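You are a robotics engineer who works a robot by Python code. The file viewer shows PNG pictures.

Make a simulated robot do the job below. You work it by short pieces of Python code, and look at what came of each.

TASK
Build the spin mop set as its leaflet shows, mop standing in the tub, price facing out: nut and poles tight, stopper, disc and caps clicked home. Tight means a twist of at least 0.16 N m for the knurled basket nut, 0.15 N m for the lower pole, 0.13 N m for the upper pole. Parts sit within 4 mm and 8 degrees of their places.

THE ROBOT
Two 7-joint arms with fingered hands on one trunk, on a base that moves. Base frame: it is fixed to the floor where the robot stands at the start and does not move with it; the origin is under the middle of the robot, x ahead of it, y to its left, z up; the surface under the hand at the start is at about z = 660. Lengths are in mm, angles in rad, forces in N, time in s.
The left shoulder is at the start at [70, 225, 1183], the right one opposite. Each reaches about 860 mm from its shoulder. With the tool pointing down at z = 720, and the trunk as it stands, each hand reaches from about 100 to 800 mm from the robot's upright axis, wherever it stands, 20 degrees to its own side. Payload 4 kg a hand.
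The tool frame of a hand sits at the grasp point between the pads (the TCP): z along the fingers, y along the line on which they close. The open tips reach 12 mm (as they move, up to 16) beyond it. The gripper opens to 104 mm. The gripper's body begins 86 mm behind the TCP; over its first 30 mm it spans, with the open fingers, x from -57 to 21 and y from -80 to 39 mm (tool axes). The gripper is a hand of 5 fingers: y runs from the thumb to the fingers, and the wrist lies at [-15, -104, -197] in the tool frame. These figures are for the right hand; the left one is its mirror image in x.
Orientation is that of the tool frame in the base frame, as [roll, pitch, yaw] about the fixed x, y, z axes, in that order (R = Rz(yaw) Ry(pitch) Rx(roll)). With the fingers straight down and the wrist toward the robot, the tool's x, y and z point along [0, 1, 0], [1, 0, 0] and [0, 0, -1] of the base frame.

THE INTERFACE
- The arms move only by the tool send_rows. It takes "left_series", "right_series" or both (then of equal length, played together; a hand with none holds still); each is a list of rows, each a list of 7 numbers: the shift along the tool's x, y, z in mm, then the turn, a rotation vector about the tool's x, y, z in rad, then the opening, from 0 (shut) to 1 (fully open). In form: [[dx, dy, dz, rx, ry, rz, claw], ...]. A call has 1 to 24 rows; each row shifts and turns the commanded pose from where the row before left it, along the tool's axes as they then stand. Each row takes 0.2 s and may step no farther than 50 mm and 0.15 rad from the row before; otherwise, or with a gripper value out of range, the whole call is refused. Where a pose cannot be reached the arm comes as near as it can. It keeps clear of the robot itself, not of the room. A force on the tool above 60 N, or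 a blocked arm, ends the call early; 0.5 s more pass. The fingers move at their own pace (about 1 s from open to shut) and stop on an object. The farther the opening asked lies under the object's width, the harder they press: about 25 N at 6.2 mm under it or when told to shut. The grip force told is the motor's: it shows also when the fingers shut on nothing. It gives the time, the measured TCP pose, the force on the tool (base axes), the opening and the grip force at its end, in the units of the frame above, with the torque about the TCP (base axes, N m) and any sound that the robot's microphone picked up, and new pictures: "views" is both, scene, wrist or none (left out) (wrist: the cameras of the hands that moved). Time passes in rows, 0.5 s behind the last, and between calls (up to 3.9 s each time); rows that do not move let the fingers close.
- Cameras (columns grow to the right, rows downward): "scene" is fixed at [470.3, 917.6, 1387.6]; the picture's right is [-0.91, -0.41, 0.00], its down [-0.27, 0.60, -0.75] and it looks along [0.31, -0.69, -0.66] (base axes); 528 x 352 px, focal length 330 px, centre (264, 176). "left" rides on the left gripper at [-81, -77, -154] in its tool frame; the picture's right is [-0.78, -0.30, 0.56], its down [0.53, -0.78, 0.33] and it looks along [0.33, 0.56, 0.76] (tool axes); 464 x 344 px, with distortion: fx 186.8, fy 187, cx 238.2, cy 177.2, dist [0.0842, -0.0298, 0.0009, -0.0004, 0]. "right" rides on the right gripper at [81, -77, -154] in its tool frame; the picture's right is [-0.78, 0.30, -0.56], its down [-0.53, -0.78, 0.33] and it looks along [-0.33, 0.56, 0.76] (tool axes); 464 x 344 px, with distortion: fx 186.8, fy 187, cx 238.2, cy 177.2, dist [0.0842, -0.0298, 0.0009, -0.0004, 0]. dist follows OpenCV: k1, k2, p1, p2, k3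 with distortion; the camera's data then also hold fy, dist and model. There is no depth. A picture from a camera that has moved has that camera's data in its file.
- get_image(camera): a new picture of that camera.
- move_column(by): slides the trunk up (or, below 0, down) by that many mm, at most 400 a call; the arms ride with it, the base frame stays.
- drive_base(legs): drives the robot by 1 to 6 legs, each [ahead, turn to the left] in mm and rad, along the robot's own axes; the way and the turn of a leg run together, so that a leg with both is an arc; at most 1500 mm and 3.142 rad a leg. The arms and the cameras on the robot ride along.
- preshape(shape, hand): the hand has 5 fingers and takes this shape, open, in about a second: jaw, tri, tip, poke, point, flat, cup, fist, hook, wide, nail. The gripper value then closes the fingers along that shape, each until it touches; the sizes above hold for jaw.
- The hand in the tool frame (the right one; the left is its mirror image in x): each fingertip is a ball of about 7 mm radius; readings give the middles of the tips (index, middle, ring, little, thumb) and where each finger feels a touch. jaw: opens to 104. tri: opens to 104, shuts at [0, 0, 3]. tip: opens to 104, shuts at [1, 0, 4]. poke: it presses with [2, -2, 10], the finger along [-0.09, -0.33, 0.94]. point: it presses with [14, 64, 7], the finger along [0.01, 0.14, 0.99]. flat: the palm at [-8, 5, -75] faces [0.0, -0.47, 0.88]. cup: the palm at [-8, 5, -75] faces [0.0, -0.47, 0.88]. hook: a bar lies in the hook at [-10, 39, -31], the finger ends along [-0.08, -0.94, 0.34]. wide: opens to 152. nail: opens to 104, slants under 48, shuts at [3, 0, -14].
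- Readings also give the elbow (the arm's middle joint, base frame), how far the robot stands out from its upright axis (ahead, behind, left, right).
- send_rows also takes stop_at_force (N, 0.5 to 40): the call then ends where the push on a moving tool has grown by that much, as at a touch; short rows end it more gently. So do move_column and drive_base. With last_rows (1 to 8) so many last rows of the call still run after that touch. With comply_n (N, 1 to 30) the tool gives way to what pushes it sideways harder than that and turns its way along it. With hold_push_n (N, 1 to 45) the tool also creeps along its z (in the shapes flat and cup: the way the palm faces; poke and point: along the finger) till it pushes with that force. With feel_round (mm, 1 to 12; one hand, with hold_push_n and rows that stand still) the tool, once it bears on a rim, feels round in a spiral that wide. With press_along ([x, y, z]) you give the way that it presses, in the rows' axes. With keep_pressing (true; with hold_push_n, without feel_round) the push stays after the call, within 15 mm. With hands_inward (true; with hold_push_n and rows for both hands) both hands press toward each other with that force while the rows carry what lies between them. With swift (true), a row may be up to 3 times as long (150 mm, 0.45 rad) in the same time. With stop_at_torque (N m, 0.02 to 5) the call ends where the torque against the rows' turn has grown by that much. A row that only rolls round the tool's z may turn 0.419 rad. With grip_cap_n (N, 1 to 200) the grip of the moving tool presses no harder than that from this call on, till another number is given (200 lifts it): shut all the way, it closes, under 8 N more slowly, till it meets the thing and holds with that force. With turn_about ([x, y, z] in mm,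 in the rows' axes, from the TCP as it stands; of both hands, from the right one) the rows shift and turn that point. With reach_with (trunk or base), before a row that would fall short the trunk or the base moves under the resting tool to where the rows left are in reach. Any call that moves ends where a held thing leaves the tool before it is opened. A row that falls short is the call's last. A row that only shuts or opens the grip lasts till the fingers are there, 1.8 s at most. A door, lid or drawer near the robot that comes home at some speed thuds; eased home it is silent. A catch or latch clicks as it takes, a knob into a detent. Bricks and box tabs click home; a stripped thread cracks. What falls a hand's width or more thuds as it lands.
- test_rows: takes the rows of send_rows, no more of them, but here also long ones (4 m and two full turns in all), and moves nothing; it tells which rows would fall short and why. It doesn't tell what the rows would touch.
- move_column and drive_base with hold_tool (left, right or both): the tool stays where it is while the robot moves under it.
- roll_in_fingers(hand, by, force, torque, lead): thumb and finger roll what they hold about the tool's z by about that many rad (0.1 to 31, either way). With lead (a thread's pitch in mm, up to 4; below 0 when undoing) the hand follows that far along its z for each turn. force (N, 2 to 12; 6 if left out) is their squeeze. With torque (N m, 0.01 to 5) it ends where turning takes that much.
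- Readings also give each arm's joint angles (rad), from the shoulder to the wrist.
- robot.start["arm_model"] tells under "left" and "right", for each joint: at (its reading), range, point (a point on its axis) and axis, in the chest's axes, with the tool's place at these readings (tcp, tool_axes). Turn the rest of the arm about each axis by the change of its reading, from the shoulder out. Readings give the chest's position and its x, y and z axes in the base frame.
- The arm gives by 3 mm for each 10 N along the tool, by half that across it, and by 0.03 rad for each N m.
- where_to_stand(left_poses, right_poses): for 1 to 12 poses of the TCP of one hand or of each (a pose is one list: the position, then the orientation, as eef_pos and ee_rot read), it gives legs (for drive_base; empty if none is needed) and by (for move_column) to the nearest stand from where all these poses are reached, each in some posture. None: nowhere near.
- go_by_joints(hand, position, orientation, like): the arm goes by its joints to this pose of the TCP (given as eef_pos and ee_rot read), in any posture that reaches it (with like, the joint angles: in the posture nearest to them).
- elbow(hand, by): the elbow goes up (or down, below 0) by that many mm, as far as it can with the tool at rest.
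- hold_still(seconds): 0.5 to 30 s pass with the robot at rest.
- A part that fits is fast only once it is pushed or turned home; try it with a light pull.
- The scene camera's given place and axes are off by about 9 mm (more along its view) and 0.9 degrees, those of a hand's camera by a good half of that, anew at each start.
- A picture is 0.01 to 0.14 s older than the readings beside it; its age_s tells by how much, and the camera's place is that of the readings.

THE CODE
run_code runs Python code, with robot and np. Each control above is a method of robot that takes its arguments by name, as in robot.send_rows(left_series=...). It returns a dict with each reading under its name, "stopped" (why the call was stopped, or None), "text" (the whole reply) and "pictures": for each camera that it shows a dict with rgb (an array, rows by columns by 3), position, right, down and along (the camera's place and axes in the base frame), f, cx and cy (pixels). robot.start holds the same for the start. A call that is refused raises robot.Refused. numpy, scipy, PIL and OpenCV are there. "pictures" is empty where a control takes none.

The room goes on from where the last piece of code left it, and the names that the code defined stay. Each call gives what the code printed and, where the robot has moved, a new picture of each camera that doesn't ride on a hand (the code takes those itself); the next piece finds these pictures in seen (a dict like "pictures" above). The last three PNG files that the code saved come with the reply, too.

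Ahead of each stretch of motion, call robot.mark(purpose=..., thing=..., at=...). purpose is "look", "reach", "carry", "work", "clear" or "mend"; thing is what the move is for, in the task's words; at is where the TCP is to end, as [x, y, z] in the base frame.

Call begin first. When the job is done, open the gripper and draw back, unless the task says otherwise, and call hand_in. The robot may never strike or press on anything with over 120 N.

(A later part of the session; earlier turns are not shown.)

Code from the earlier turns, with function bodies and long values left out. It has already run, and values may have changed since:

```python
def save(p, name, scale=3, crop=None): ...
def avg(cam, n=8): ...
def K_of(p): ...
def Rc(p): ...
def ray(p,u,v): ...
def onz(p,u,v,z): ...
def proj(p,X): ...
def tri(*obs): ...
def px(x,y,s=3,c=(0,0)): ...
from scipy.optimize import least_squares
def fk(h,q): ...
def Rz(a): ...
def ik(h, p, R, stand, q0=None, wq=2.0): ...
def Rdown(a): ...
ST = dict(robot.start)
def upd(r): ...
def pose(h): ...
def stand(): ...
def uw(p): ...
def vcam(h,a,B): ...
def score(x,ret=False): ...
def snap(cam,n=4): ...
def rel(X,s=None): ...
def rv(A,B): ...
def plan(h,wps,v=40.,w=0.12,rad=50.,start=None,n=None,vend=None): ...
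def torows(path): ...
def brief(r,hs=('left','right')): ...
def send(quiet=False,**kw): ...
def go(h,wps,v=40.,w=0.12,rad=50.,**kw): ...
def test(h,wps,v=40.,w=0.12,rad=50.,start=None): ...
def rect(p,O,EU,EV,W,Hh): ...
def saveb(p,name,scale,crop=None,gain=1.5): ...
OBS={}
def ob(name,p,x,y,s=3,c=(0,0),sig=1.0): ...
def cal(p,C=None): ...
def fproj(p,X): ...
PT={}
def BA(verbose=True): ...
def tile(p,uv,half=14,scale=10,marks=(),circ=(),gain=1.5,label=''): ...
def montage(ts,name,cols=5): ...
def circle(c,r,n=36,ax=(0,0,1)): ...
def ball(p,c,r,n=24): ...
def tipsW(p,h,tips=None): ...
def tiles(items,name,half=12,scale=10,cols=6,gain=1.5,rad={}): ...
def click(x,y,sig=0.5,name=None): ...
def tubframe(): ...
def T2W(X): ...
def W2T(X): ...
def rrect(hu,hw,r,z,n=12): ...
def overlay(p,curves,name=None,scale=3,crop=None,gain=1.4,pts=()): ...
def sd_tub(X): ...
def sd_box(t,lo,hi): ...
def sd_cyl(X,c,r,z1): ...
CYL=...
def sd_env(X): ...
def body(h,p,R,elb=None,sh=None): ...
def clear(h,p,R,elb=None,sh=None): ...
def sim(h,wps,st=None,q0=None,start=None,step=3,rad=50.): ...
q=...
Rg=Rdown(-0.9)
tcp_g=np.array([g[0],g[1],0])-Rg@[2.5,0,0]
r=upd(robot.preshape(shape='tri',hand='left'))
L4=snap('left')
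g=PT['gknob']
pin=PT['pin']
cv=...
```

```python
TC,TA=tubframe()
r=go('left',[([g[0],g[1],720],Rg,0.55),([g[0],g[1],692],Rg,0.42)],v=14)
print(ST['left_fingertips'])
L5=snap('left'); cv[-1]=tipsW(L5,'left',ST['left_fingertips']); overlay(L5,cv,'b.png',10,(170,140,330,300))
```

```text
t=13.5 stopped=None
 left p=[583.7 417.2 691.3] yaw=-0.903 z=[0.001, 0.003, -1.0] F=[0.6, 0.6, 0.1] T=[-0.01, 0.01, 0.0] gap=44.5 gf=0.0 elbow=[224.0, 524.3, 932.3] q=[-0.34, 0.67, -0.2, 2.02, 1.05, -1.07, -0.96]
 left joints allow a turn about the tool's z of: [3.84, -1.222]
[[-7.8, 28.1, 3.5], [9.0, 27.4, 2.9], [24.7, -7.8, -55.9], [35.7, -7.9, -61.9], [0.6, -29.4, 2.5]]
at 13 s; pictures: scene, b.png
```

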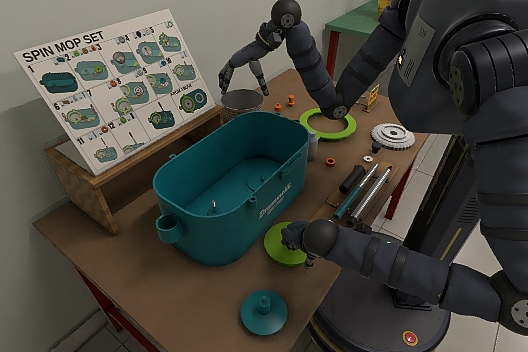

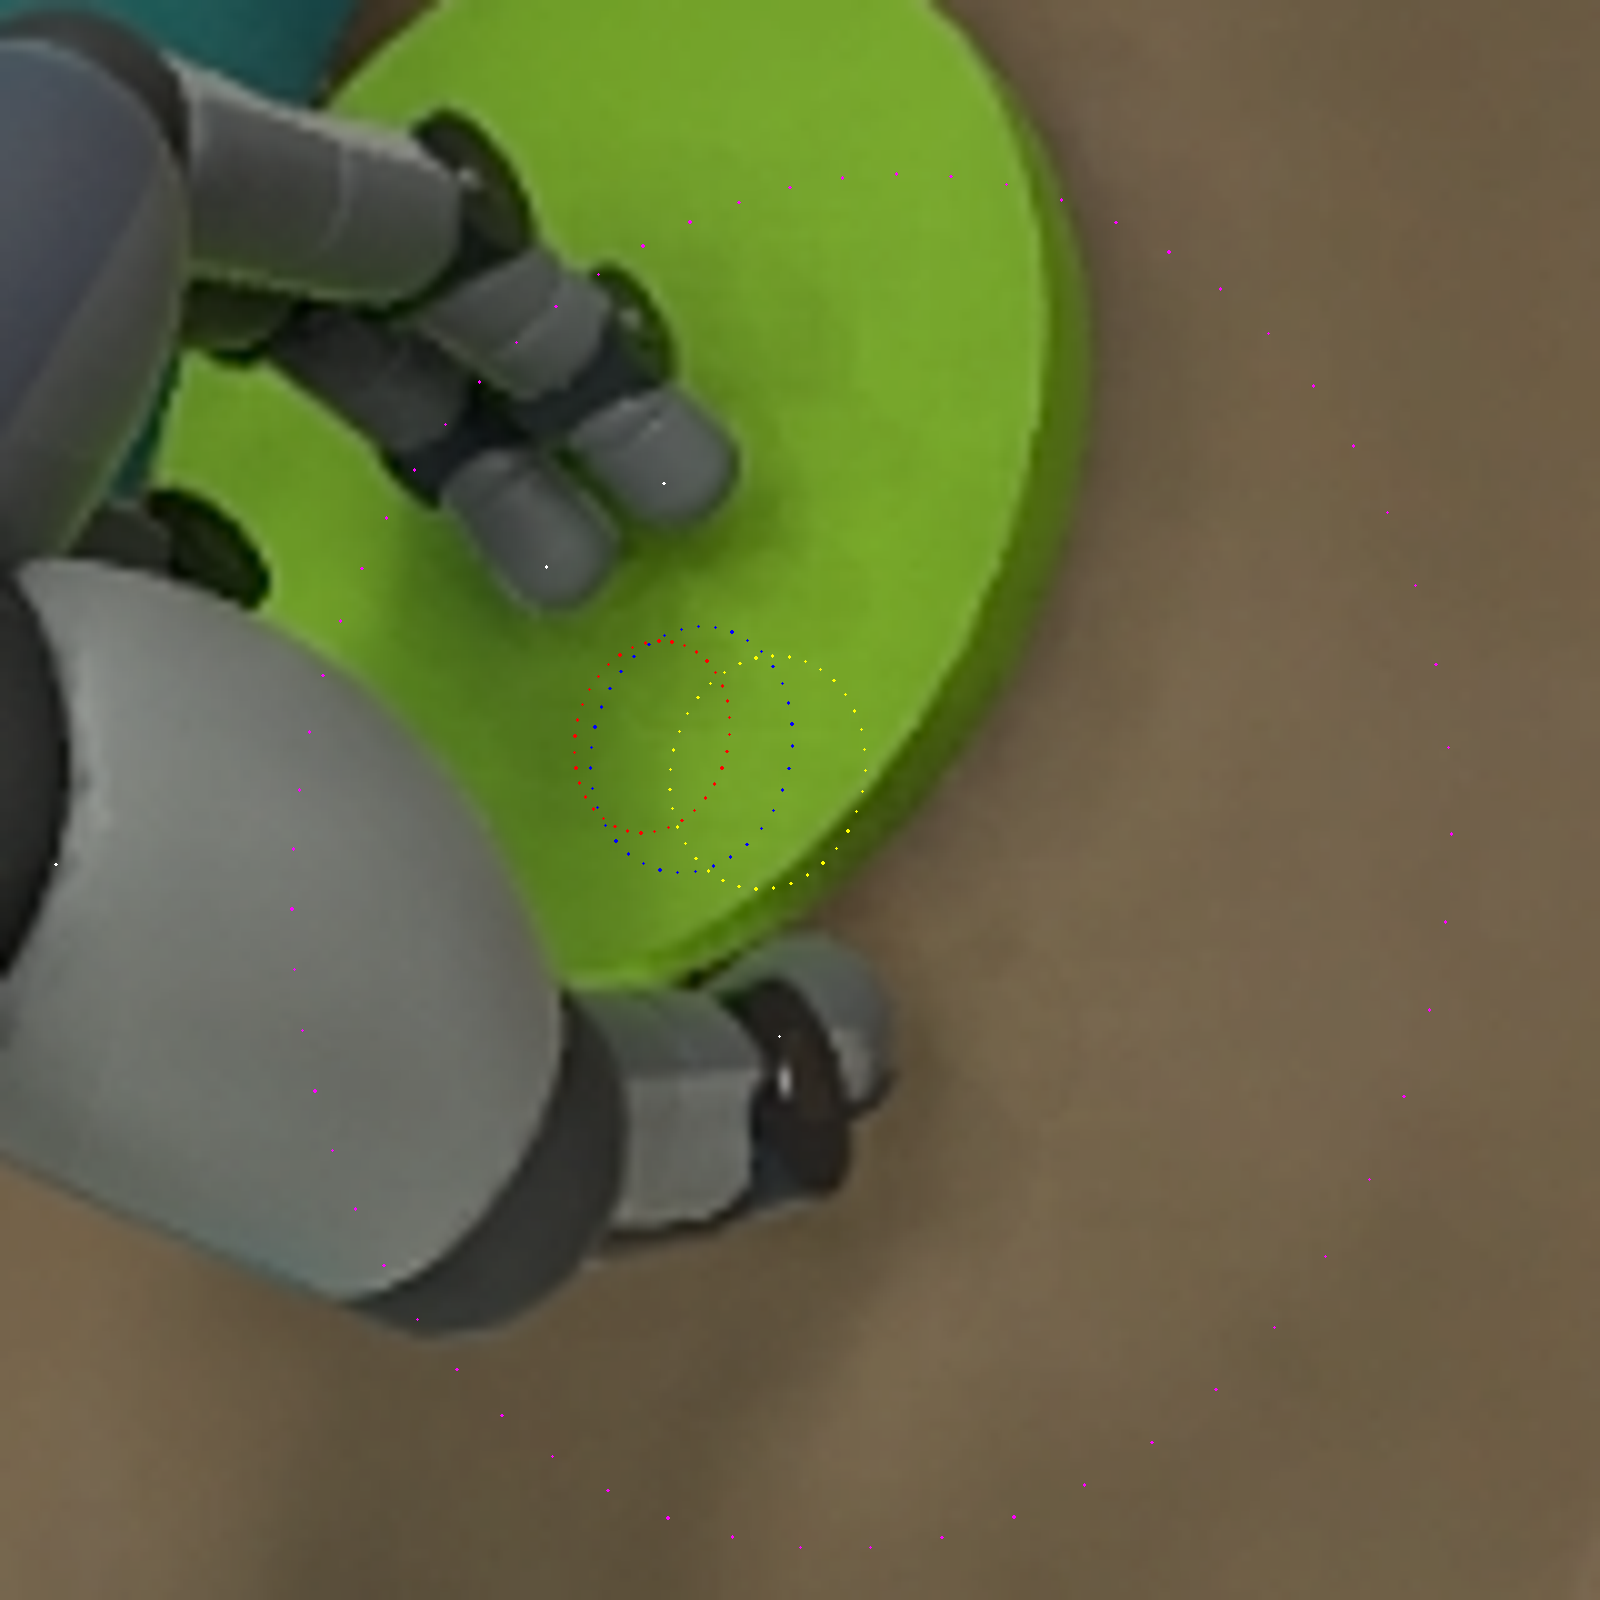

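```python
print(r['text'])
for row in torows(plan('left',[([g[0],g[1],720],Rg,0.55),([g[0],g[1],692],Rg,0.42)],v=14,start=(L4['tcp'],L4['Rt']))): print(np.array(row))
S5=snap('scene'); saveb(S5,'a.png',10,(230,190,370,310),1.6); saveb(L5,'b.png',3)
```

```text
time_s: 13.5
left_eef_pos: [583.7, 417.2, 691.3]
left_ee_rot: [-3.14, -0.003, 0.668]
left_contact_force: [0.6, 0.6, 0.1]
left_wrist_torque: [-0.01, 0.01, 0.0]
left_finger_gap: 44.5
left_grasp_force: 0.0
left_shape: tri
left_fingertips: [[-7.8, 28.1, 3.5], [9.0, 27.4, 2.9], [24.7, -7.8, -55.9], [35.7, -7.9, -61.9], [0.6, -29.4, 2.5]]
left_joint angles: [-0.337, 0.67, -0.202, 2.019, 1.047, -1.072, -0.962]
left_elbow: [224.0, 524.3, 932.3]
right_eef_pos: [866.7, 167.3, 960.1]
right_ee_rot: [-3.14, -0.001, 1.899]
right_contact_force: [0.5, -0.1, -0.8]
right_wrist_torque: [0.03, 0.01, 0.01]
right_finger_gap: 103.7
right_grasp_force: 0.1
right_shape: jaw
right_fingertips: [[6.1, 58.1, 3.8], [-10.6, 59.2, 4.3], [-27.6, 59.2, 0.2], [-43.6, 56.9, -18.5], [-0.1, -58.8, 2.4]]
right_joint angles: [0.459, -0.07, -0.272, 2.176, -0.129, -2.011, 0.201]
right_elbow: [645.7, 15.1, 895.1]
left joints allow a turn about the tool's z of: [3.84, -1.222]
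trunk travel left (down, up): [-678.0, 262.0]
robot x, y, heading: [358.9, 124.5, 0.324]
stands out: [570.0, 270.0, 505.0, 308.0]
chest position: [358.7, 122.4, 1182.3]
chest axes: [[0.9465, 0.3227, -0.0001], [-0.3227, 0.9465, -0.0001], [0.0, 0.0001, 1.0]]
[-0.47  0.22  3.87  0.   -0.    0.    0.44]
[-1.39  0.67 11.61  0.   -0.    0.    0.5 ]
[-0.79  0.39 11.65  0.   -0.    0.    0.53]
[-0.19  0.1  11.7   0.   -0.    0.    0.48]
[ 0.    0.    9.76  0.    0.   -0.    0.43]
[0.   0.   3.21 0.   0.   0.   0.42]
at 13 s; pictures: a.png, b.png
```

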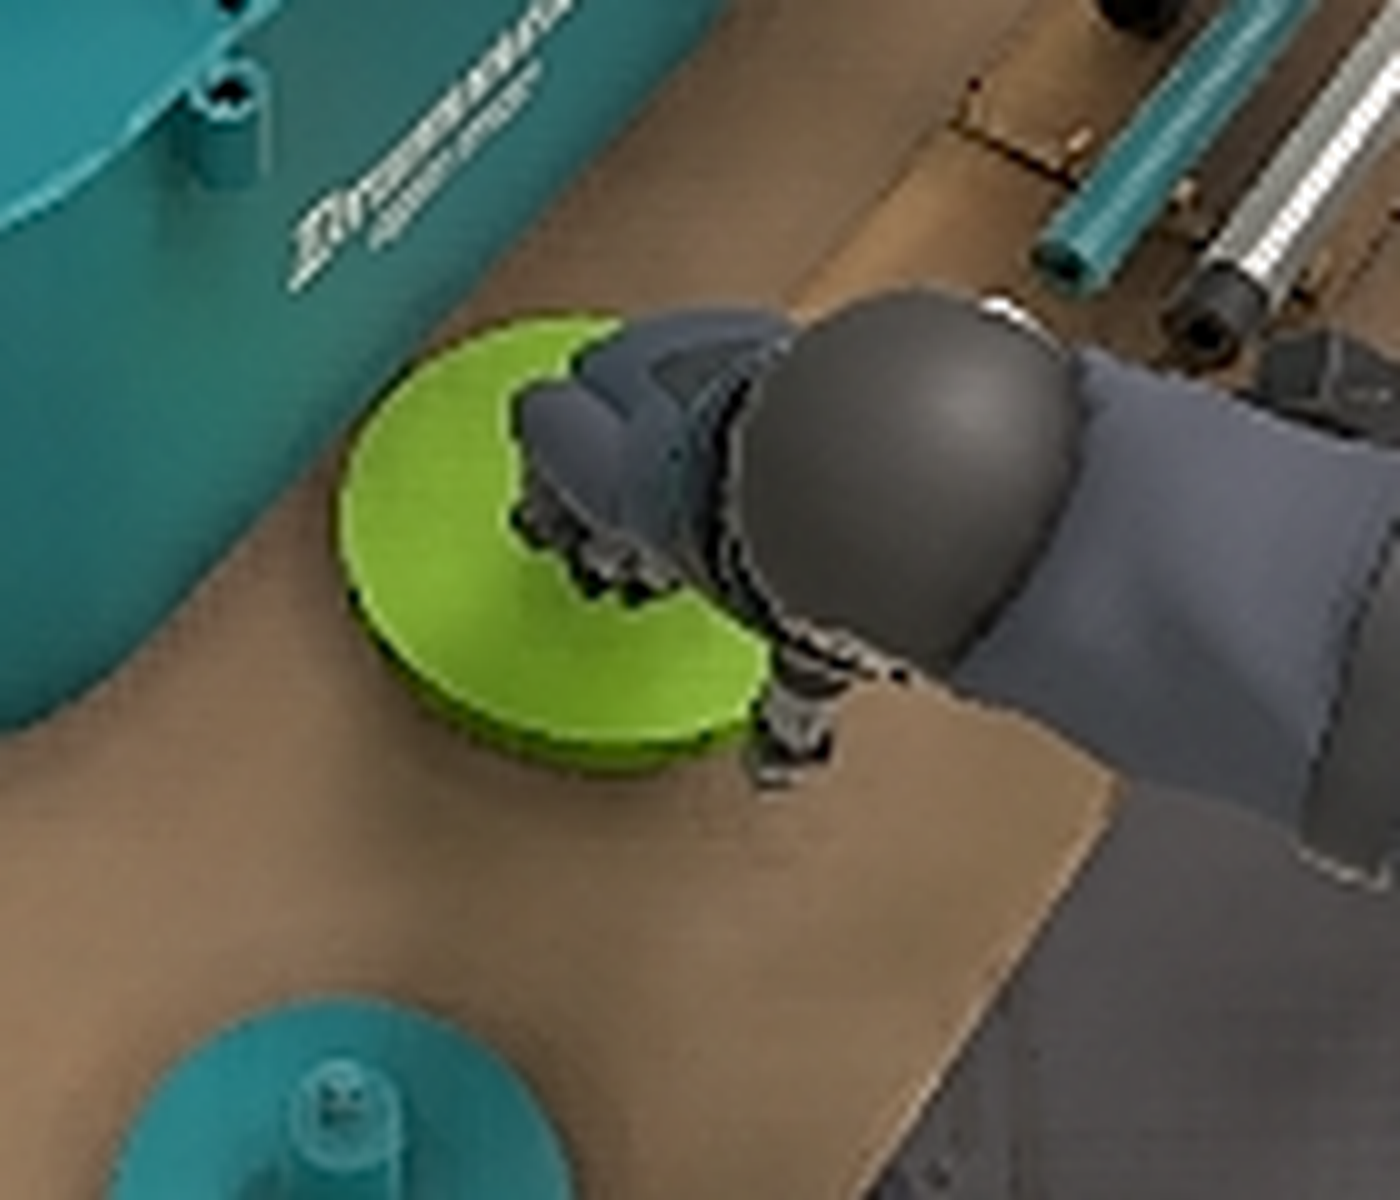

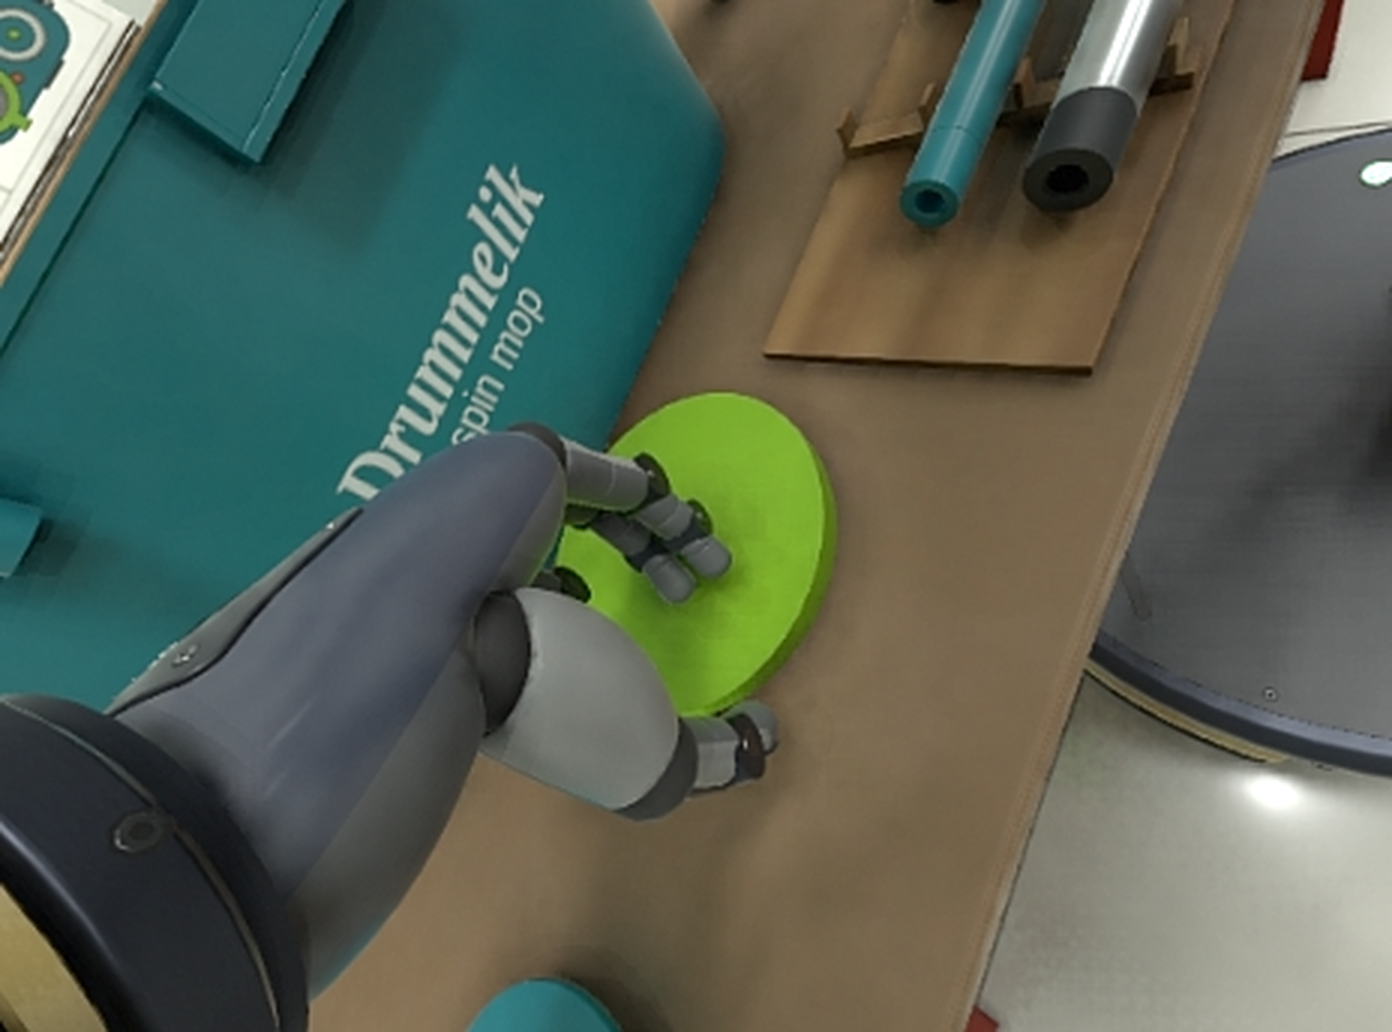

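```python
def fit_circle(pts,c0,r0,fix_r=True,tilt=True,n0=(0,0),fix_z=False):
    def unpack(x):
        n=np.array([x[3],x[4],1.]) if tilt else np.array([0,0,1.]); c=x[:3].copy()
        if fix_z: c[2]=c0[2]
        return c,n/np.linalg.norm(n),(r0 if fix_r else x[5])
    def f(x):
        c,n,r=unpack(x); C=circle(c,r,240,n); o=[]
        for p,uvs in pts:
            uv=fproj(cal(p),C); A=uv; B=np.roll(uv,-1,0)
            for m in uvs:
                d=B-A; t=np.clip(((m-A)*d).sum(1)/(d*d).sum(1),0,1); e=m-A-t[:,None]*d; k=np.linalg.norm(e,axis=1).argmin()
                o.append(np.sign(d[k,0]*e[k,1]-d[k,1]*e[k,0])*np.linalg.norm(e[k]))
        return np.r_[o,1e-3*(x-x0)]
    x0=np.r_[c0,n0,r0].astype(float); s=least_squares(f,x0,x_scale=[1,1,1,.02,.02,1])
    return (*unpack(s.x),np.abs(s.fun).max())
ps=np.array([px(x,y,10,(230,190)) for x,y in [(343,510),(420,365),(560,320),(380,620),(480,705),(600,738),(700,725),(765,682)]])
pl=np.array([px(x,y,10,(170,140)) for x,y in [(330,108),(435,5),(935,5),(1015,140),(1047,320),(1020,510),(950,670),(850,800),(740,905),(620,970)]]+[px(720,394)])
c,n,rr,e=fit_circle([(S5,ps),(L5,pl)],[630,395,680],70.5); print(c,n,np.degrees(np.arccos(n[2])),e)
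T=tipsW(L5,'left',ST['left_fingertips']); print(T,(T-c)@n)
cv=[circle(c,70.5,60,n),circle(c+n*18,12.5,24,n),circle(c,12.5,24,n),circle(c-n*28,12.5,24,n),T]
overlay(L5,cv,'b.png',10,(170,120,310,260)); overlay(S5,cv,'a.png',10,(245,200,345,290))
```

```text
[631.18 378.82 672.24] [-0.   -0.01  1.  ] 0.6025631670975501 1.8578070442088777
[[594.99 390.32 687.73]
 [607.74 401.27 688.38]
 [598.18 438.45 747.29]
 [606.75 445.32 753.32]
 [565.96 440.66 688.85]] [15.39 15.92 74.44 80.39 16.  ]
at 13 s; pictures: b.png, a.png
```

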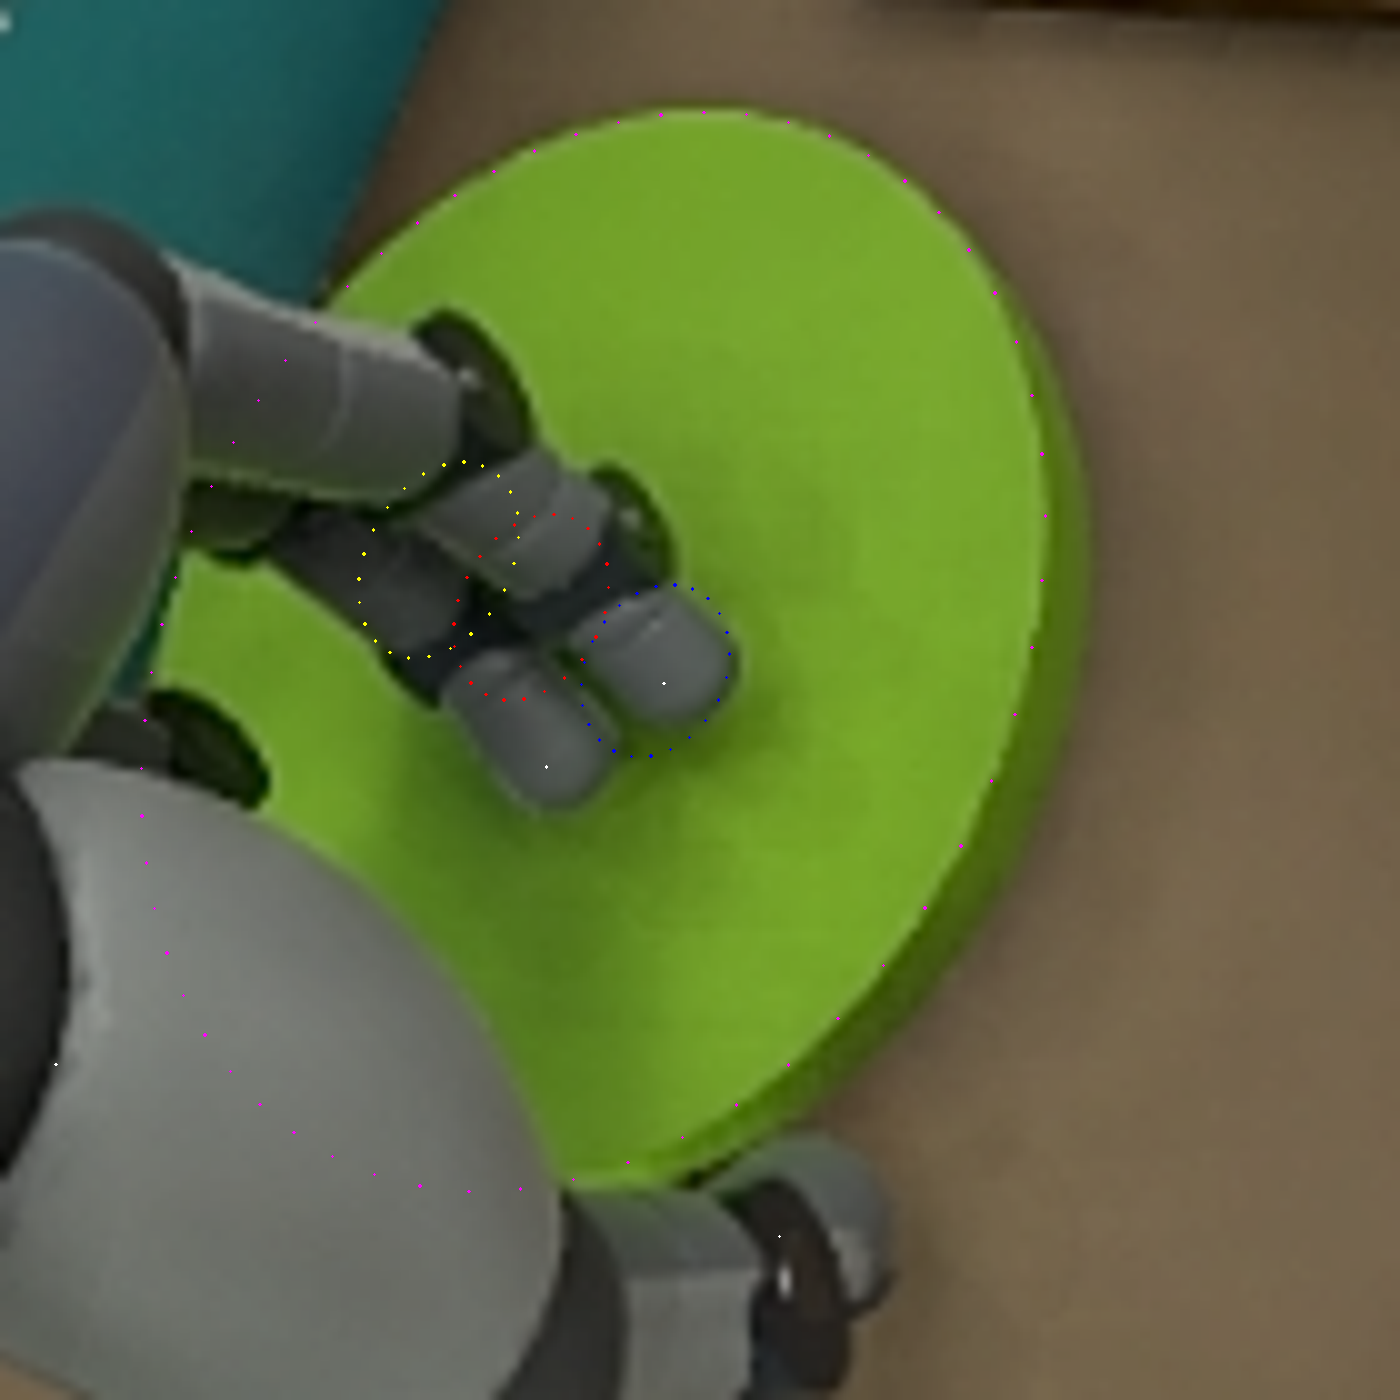

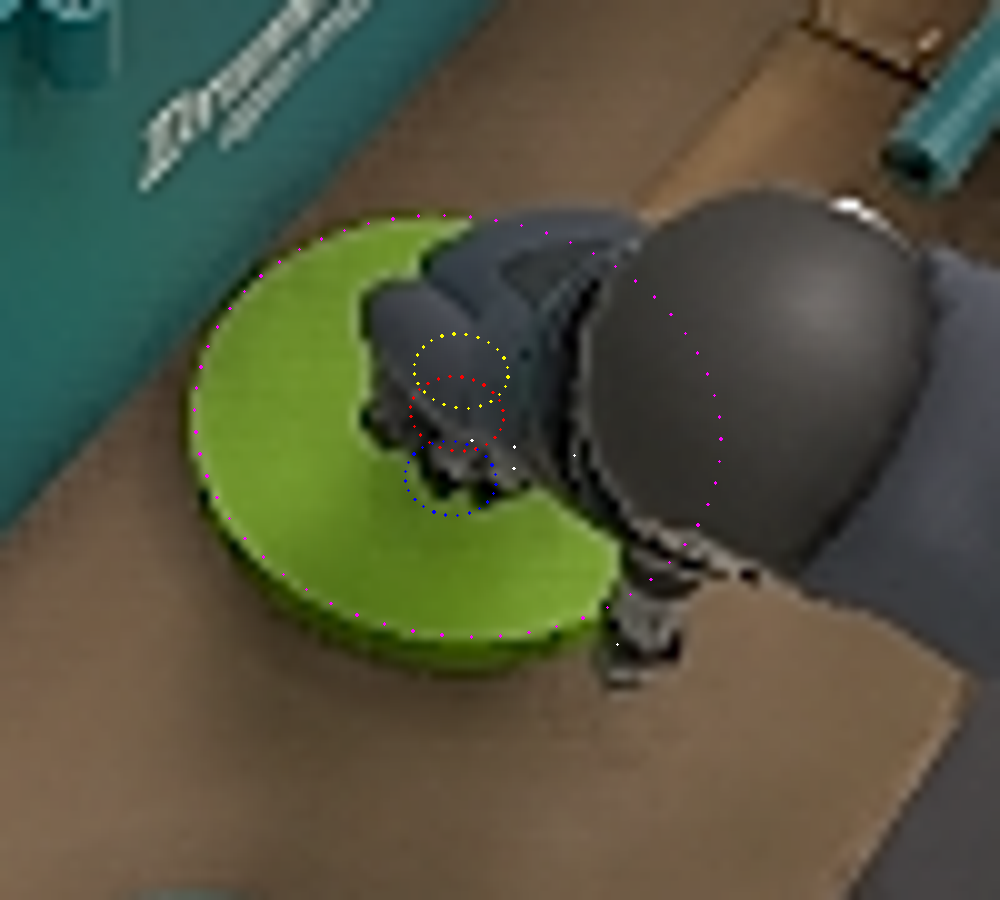

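```python
for i in list(OBS['gknob']): pass
g=np.array([c[0],c[1],692.]); Rg=Rdown(-0.35); a,_=pose('left')
print(W2T(g))
wps=[([a[0],a[1],716],Rdown(-0.85),0.42),([g[0],g[1],718],Rg,0.42),([g[0],g[1],700],Rg,0.42)]
sim('left',wps+[([g[0],g[1],684],Rg)],rad=12,step=2)
robot.mark(purpose='mend',thing='green disc, which slid away',at=[g[0],g[1],685])
r=go('left',wps,v=22,rad=12)
L6=snap('left')
cv=[circle([*g[:2],672],70.5,60),circle([*g[:2],672],12.5),circle(g,9.5),circle([*g[:2],689],12.5),tipsW(L6,'left',ST['left_fingertips'])]
overlay(L6,cv,'b.png',10,(170,140,330,300))
```

```text
[-204.44   39.02  692.  ]
[584. 417. 691.] e=0 [-0.34  0.67 -0.2   2.02  1.05 -1.07 -0.96] elb [223. 527. 929.] [(61, 'palm', 'table'), (76, 'palm', 'tub')]
[592. 410. 716.] e=0 [-0.37  0.62 -0.15  2.12  0.93 -1.1  -0.76] elb [217. 513. 924.] [(67, 'palm', 'tub'), (86, 'palm', 'table')]
[615. 392. 717.] e=0 [-0.37  0.46 -0.16  2.16  0.67 -1.11 -0.53] elb [222. 464. 898.] [(43, 'palm', 'tub'), (87, 'palm', 'table')]
[631. 379. 695.] e=0 [-0.38  0.31 -0.18  2.11  0.47 -1.07 -0.42] elb [228. 420. 882.] [(27, 'palm', 'tub'), (65, 'palm', 'table')]
[631. 379. 684.] e=0 [-0.38  0.31 -0.19  2.07  0.47 -1.03 -0.43] elb [228. 418. 882.] [(27, 'palm', 'tub'), (54, 'palm', 'table')]
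t=15.5 stopped=None
 left p=[632.1 378.2 700. ] yaw=-0.352 z=[-0.003, 0.002, -1.0] F=[0.8, 0.2, 0.6] T=[0.04, -0.01, -0.01] gap=41.5 gf=0.0 elbow=[231.2, 425.9, 883.0] q=[-0.37, 0.34, -0.2, 2.12, 0.46, -1.08, -0.39]
 left joints allow a turn about the tool's z of: [4.538, -0.524]
at 16 s; pictures: scene, b.png
```

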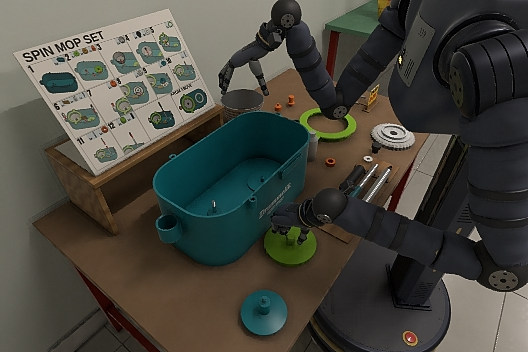

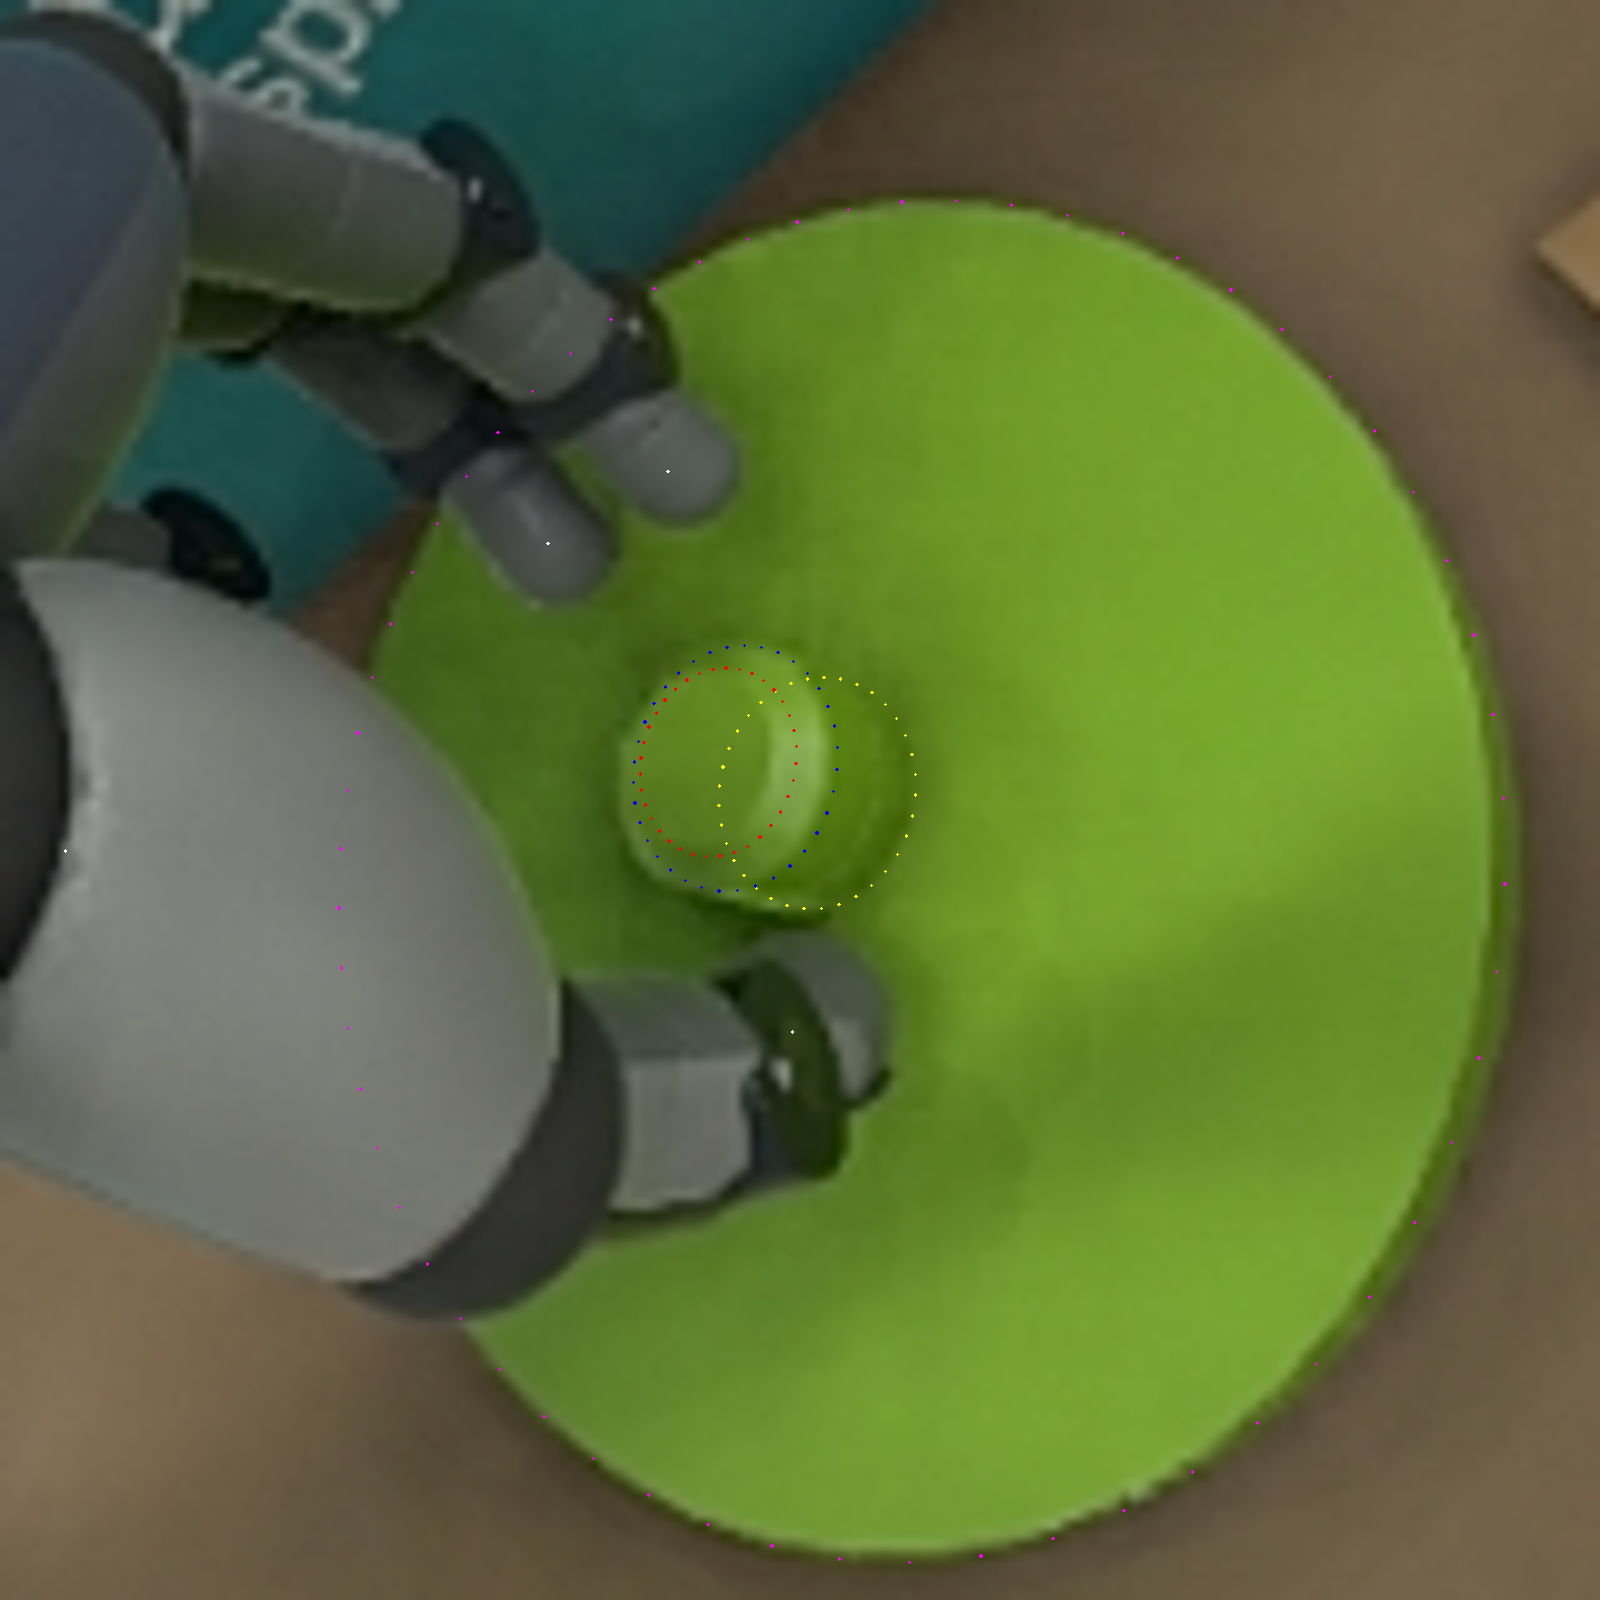

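```python
robot.mark(purpose='reach',thing='green disc',at=[g[0],g[1],685])
def still(g,n=1): return [[0,0,0,0,0,0,g]]*n
rows=torows(plan('left',[([g[0]+0.3,g[1]+0.5,685],Rg,0.42)],v=8))+still(0.0)
r=send(left=rows,grip_cap_n=20); print(r['text'].split('left_joint')[0])
def cen3(h,R=None):
    T=np.array(ST[h+'_fingertips'])[[0,1,4]]
    A=2*(T[1:,:2]-T[0,:2]); b=(T[1:,:2]**2).sum(1)-(T[0,:2]**2).sum()
    c=np.linalg.solve(A,b); return c,np.linalg.norm(T[0,:2]-c)-7
print(cen3('left'))
L7=snap('left'); cv[-1]=tipsW(L7,'left',ST['left_fingertips']); overlay(L7,cv,'b.png',10,(170,140,330,300))
```

```text
t=17.8 stopped=None
 left p=[630.8 379.  683.7] yaw=-0.354 z=[-0.001, -0.006, -1.0] F=[0.5, -0.8, 0.3] T=[-0.04, 0.03, 0.05] gap=18.4 gf=20.0 elbow=[229.1, 425.8, 884.3] q=[-0.38, 0.34, -0.2, 2.07, 0.48, -1.02, -0.41]
 left_touch: [[-6.4, 10.8, 3.8], [6.2, 12.7, 4.4], -, -, [-0.4, -10.8, 2.9]] | left joints allow a turn about the tool's z of: [4.538, -0.524]
time_s: 17.8
left_eef_pos: [630.8, 379.0, 683.7]
left_ee_rot: [3.14, 0.006, 1.217]
left_contact_force: [0.5, -0.8, 0.3]
left_wrist_torque: [-0.04, 0.03, 0.05]
left_finger_gap: 18.4
left_grasp_force: 20.0
left_shape: tri
left_fingertips: [[-9.1, 15.5, 4.7], [8.6, 18.1, 4.3], [25.4, -7.0, -57.7], [36.4, -7.7, -63.9], [-0.9, -15.6, 3.3]]
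left_touch: [[-6.4, 10.8, 3.8], [6.2, 12.7, 4.4], -, -, [-0.4, -10.8, 2.9]]

(array([1.96, 1.78]), np.float64(10.616990658760368))
at 18 s; pictures: scene, b.png
```

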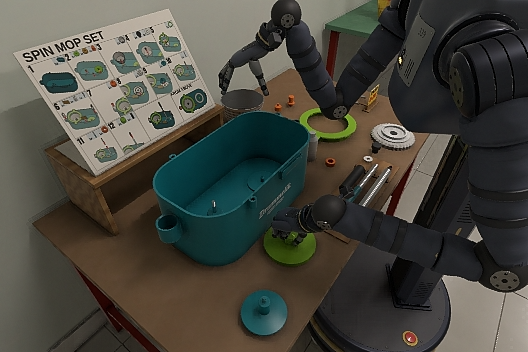

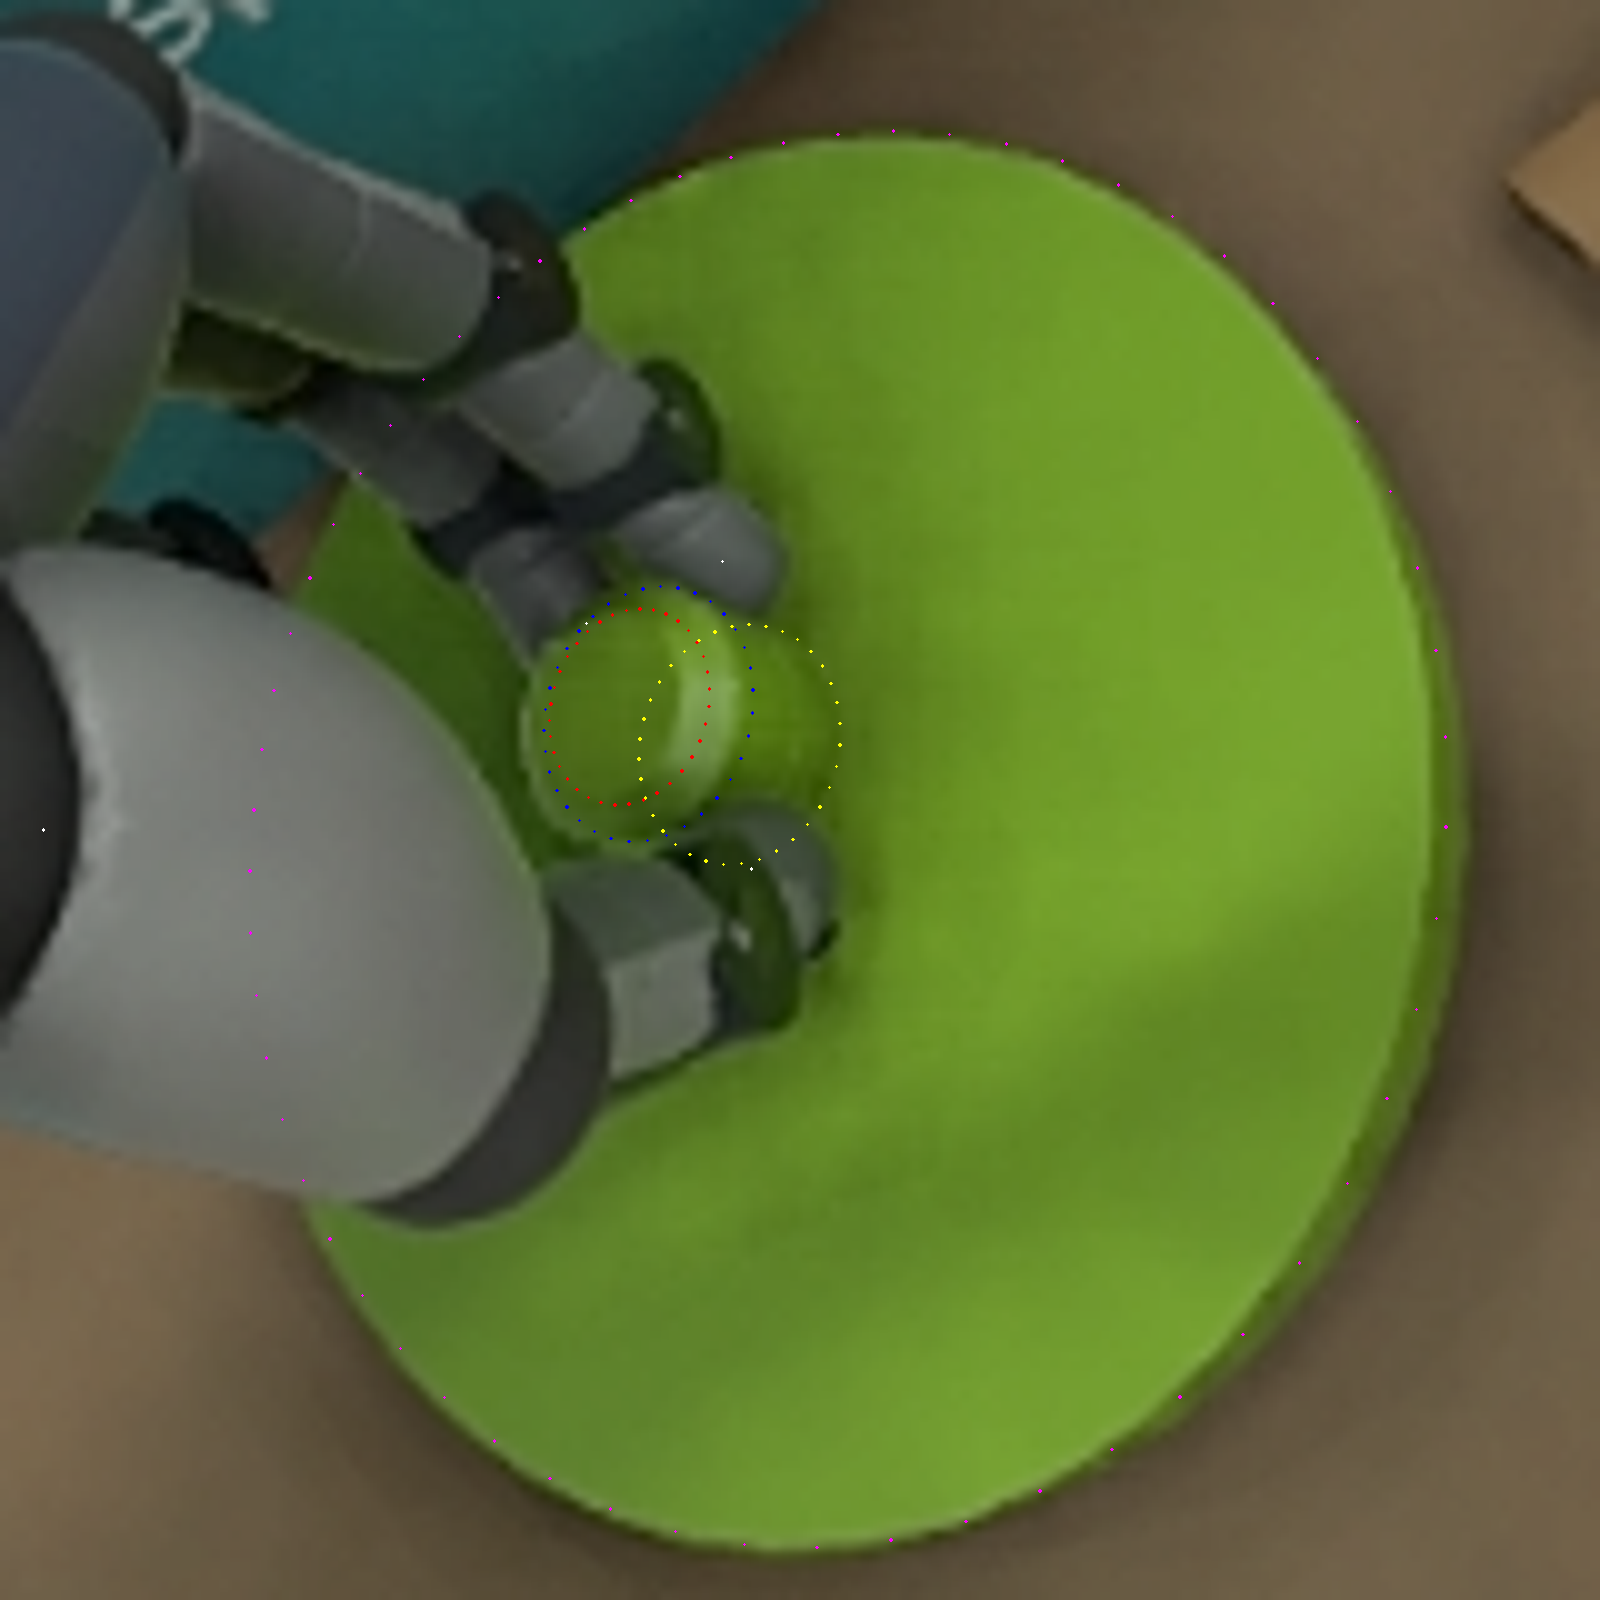

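```python
def touches(h):
    t=ST.get(h+'_touch'); return t
print(touches('left'))
def plan2(wl,wr,v=40.,w=0.12,rad=50.,radr=None):
    n=max(len(plan('left',wl,v,w,rad)),len(plan('right',wr,v,w,radr or rad)))-1
    return torows(plan('left',wl,v,w,rad,n=n)),torows(plan('right',wr,v,w,radr or rad,n=n))
a,_=pose('left'); Rp=Rdown(-1.97); off=np.array([1.3,1.0,0])
tp=np.array([pin[0],pin[1],0])-Rp@off
wl=[(a+[-22,10,40],Rdown(-0.45)),([612,400,800],Rdown(-0.9)),([625,385,900],Rdown(-1.2)),([700,305,915],Rdown(-1.6)),([*tp[:2],905],Rp),([*tp[:2],790],Rp)]
q=sim('left',wl,rad=25,step=2)
for p,R,_ in plan('left',wl,rad=25):
    print(round(float(sd_tub(circle(p-[0,0,24],71)).min())),end=' ')
br=PT['brass']; print(br,W2T(br))
wr=[([960,30,950],Rdown(0.4)),([br[0]-10,br[1]-5,800],Rdown(0.45))]
q=sim('right',wr+[([br[0],br[1],672],Rdown(0.45))])
```

```text
[[-6.4, 10.8, 3.8], [6.2, 12.7, 4.4], None, None, [-0.4, -10.8, 2.9]]
[631. 379. 684.] e=0 [-0.37  0.34 -0.2   2.07  0.48 -1.02 -0.41] elb [228. 428. 884.] [(27, 'palm', 'tub'), (54, 'palm', 'table')]
[610. 389. 727.] e=0 [-0.39  0.47 -0.16  2.21  0.63 -1.11 -0.45] elb [215. 465. 901.] [(48, 'palm', 'tub'), (97, 'palm', 'table')]
[611. 395. 768.] e=0 [-0.29  0.6  -0.16  2.26  0.87 -1.24 -0.57] elb [238. 514. 914.] [(46, 'palm', 'tub'), (138, 'palm', 'table')]
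[614. 397. 816.] e=0 [-0.12  0.69 -0.17  2.28  1.1  -1.4  -0.67] elb [274. 552. 926.] [(50, 'palm', 'tub'), (186, 'palm', 'table')]
[625. 385. 890.] e=0 [ 0.17  0.71 -0.23  2.31  1.33 -1.63 -0.64] elb [344. 578. 935.] [(91, 'palm', 'tub'), (259, 'palm', 'holder')]
[665. 342. 908.] e=0 [ 0.44  0.54 -0.43  2.17  1.36 -1.76 -0.7 ] elb [431. 557. 931.] [(92, 'palm', 'tub'), (211, 'elbow', 'teal')]
[712. 291. 914.] e=0 [ 0.63  0.35 -0.6   1.96  1.35 -1.82 -0.83] elb [508. 518. 939.] [(99, 'palm', 'tub'), (184, 'elbow', 'teal')]
[765. 234. 909.] e=0 [ 0.78  0.14 -0.73  1.66  1.33 -1.83 -1.01] elb [570. 468. 959.] [(119, 'palm', 'tub'), (202, 'elbow', 'teal')]
[801. 193. 872.] e=0 [ 0.84  0.01 -0.83  1.37  1.28 -1.77 -1.23] elb [598. 428. 973.] [(102, 'palm', 'tub'), (160, 'palm', 'stand')]
[801. 193. 800.] e=0 [ 0.77  0.01 -0.88  1.26  1.23 -1.66 -1.37] elb [582. 424. 954.] [(68, 'palm', 'tub'), (141, 'palm', 'stand')]
[801. 193. 790.] e=0 [ 0.76  0.01 -0.88  1.24  1.22 -1.65 -1.39] elb [580. 422. 951.] [(66, 'palm', 'tub'), (139, 'palm', 'stand')]
8 15 31 32 31 31 28 22 24 32 36 40 42 39 37 49 48 48 48 48 [1080.92   -4.15  669.36] [ 312.63 -246.59  669.36]
[867. 167. 960.] e=0 [ 0.43 -0.18 -0.2   2.17 -0.24 -1.99  0.07] elb [622.  43. 897.] [(57, 'elbow', 'tub'), (98, 'elbow', 'bottle')]
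[917.  94. 955.] e=0 [ 0.47 -0.06  0.04  2.13 -0.03 -1.95 -0.09] elb [650.   3. 898.] [(68, 'elbow', 'tub'), (83, 'elbow', 'bottle')]
[986.  21. 914.] e=0 [ 0.49  0.08  0.25  1.89  0.16 -1.77 -0.27] elb [669. -42. 901.] [(70, 'palm', 'leaf'), (86, 'elbow', 'bottle')]
[1052.   -2.  824.] e=0 [ 0.5   0.13  0.3   1.51  0.24 -1.43 -0.41] elb [676. -59. 904.] [(62, 'palm', 'stand'), (92, 'elbow', 'bottle')]
[1078.   -6.  714.] e=0 [ 0.5   0.14  0.31  1.13  0.28 -1.08 -0.53] elb [679. -62. 907.] [(12, 'palm', 'basket'), (50, 'cam', 'stand')]
[1081.   -4.  672.] e=0 [ 0.53  0.15  0.31  0.96  0.3  -0.94 -0.58] elb [686. -61. 911.] [(-16, 'palm', 'basket'), (42, 'palm', 'table')]
at 18 s; pictures: none, as the robot has not moved
```

```python
wr=[([950,50,950],Rdown(0.25)),([1035,-15,860],Rdown(0.1))]
robot.mark(purpose='carry',thing='green disc',at=[*tp[:2],790])
rl,rr=plan2(wl,wr,rad=25,radr=60); print(len(rl))
r=send(left=rl,right=rr)
L8=snap('left'); R8=snap('right'); S8=snap('scene')
saveb(L8,'a.png',3); saveb(R8,'b.png',3)
```

```text
19
t=22.1 stopped=None
 left p=[802.5 193.8 790.8] yaw=-1.961 z=[-0.001, 0.003, -1.0] F=[-0.2, 0.0, -0.7] T=[-0.01, -0.01, -0.01] gap=17.5 gf=20.2 elbow=[596.8, 454.5, 982.4] q=[0.89, 0.1, -1.13, 1.24, 1.44, -1.48, -1.34]
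 right p=[1034.8  -15.4  860.6] yaw=0.105 z=[-0.002, -0.0, -1.0] F=[0.5, 0.1, 0.5] T=[0.0, -0.03, -0.02] gap=103.7 gf=0.1 elbow=[675.3, -136.4, 911.4] q=[0.43, 0.38, 0.0, 1.7, 0.24, -1.49, 0.24]
 left_touch: [[-5.6, 12.0, 4.1], [6.6, 13.9, 2.5], -, -, [-1.6, -10.6, 3.3]] | left joints allow a turn about the tool's z of: [1.92, -2.443] | right joints allow a turn about the tool's z of: [2.618, -2.443]
at 22 s; pictures: scene, a.png, b.png
```

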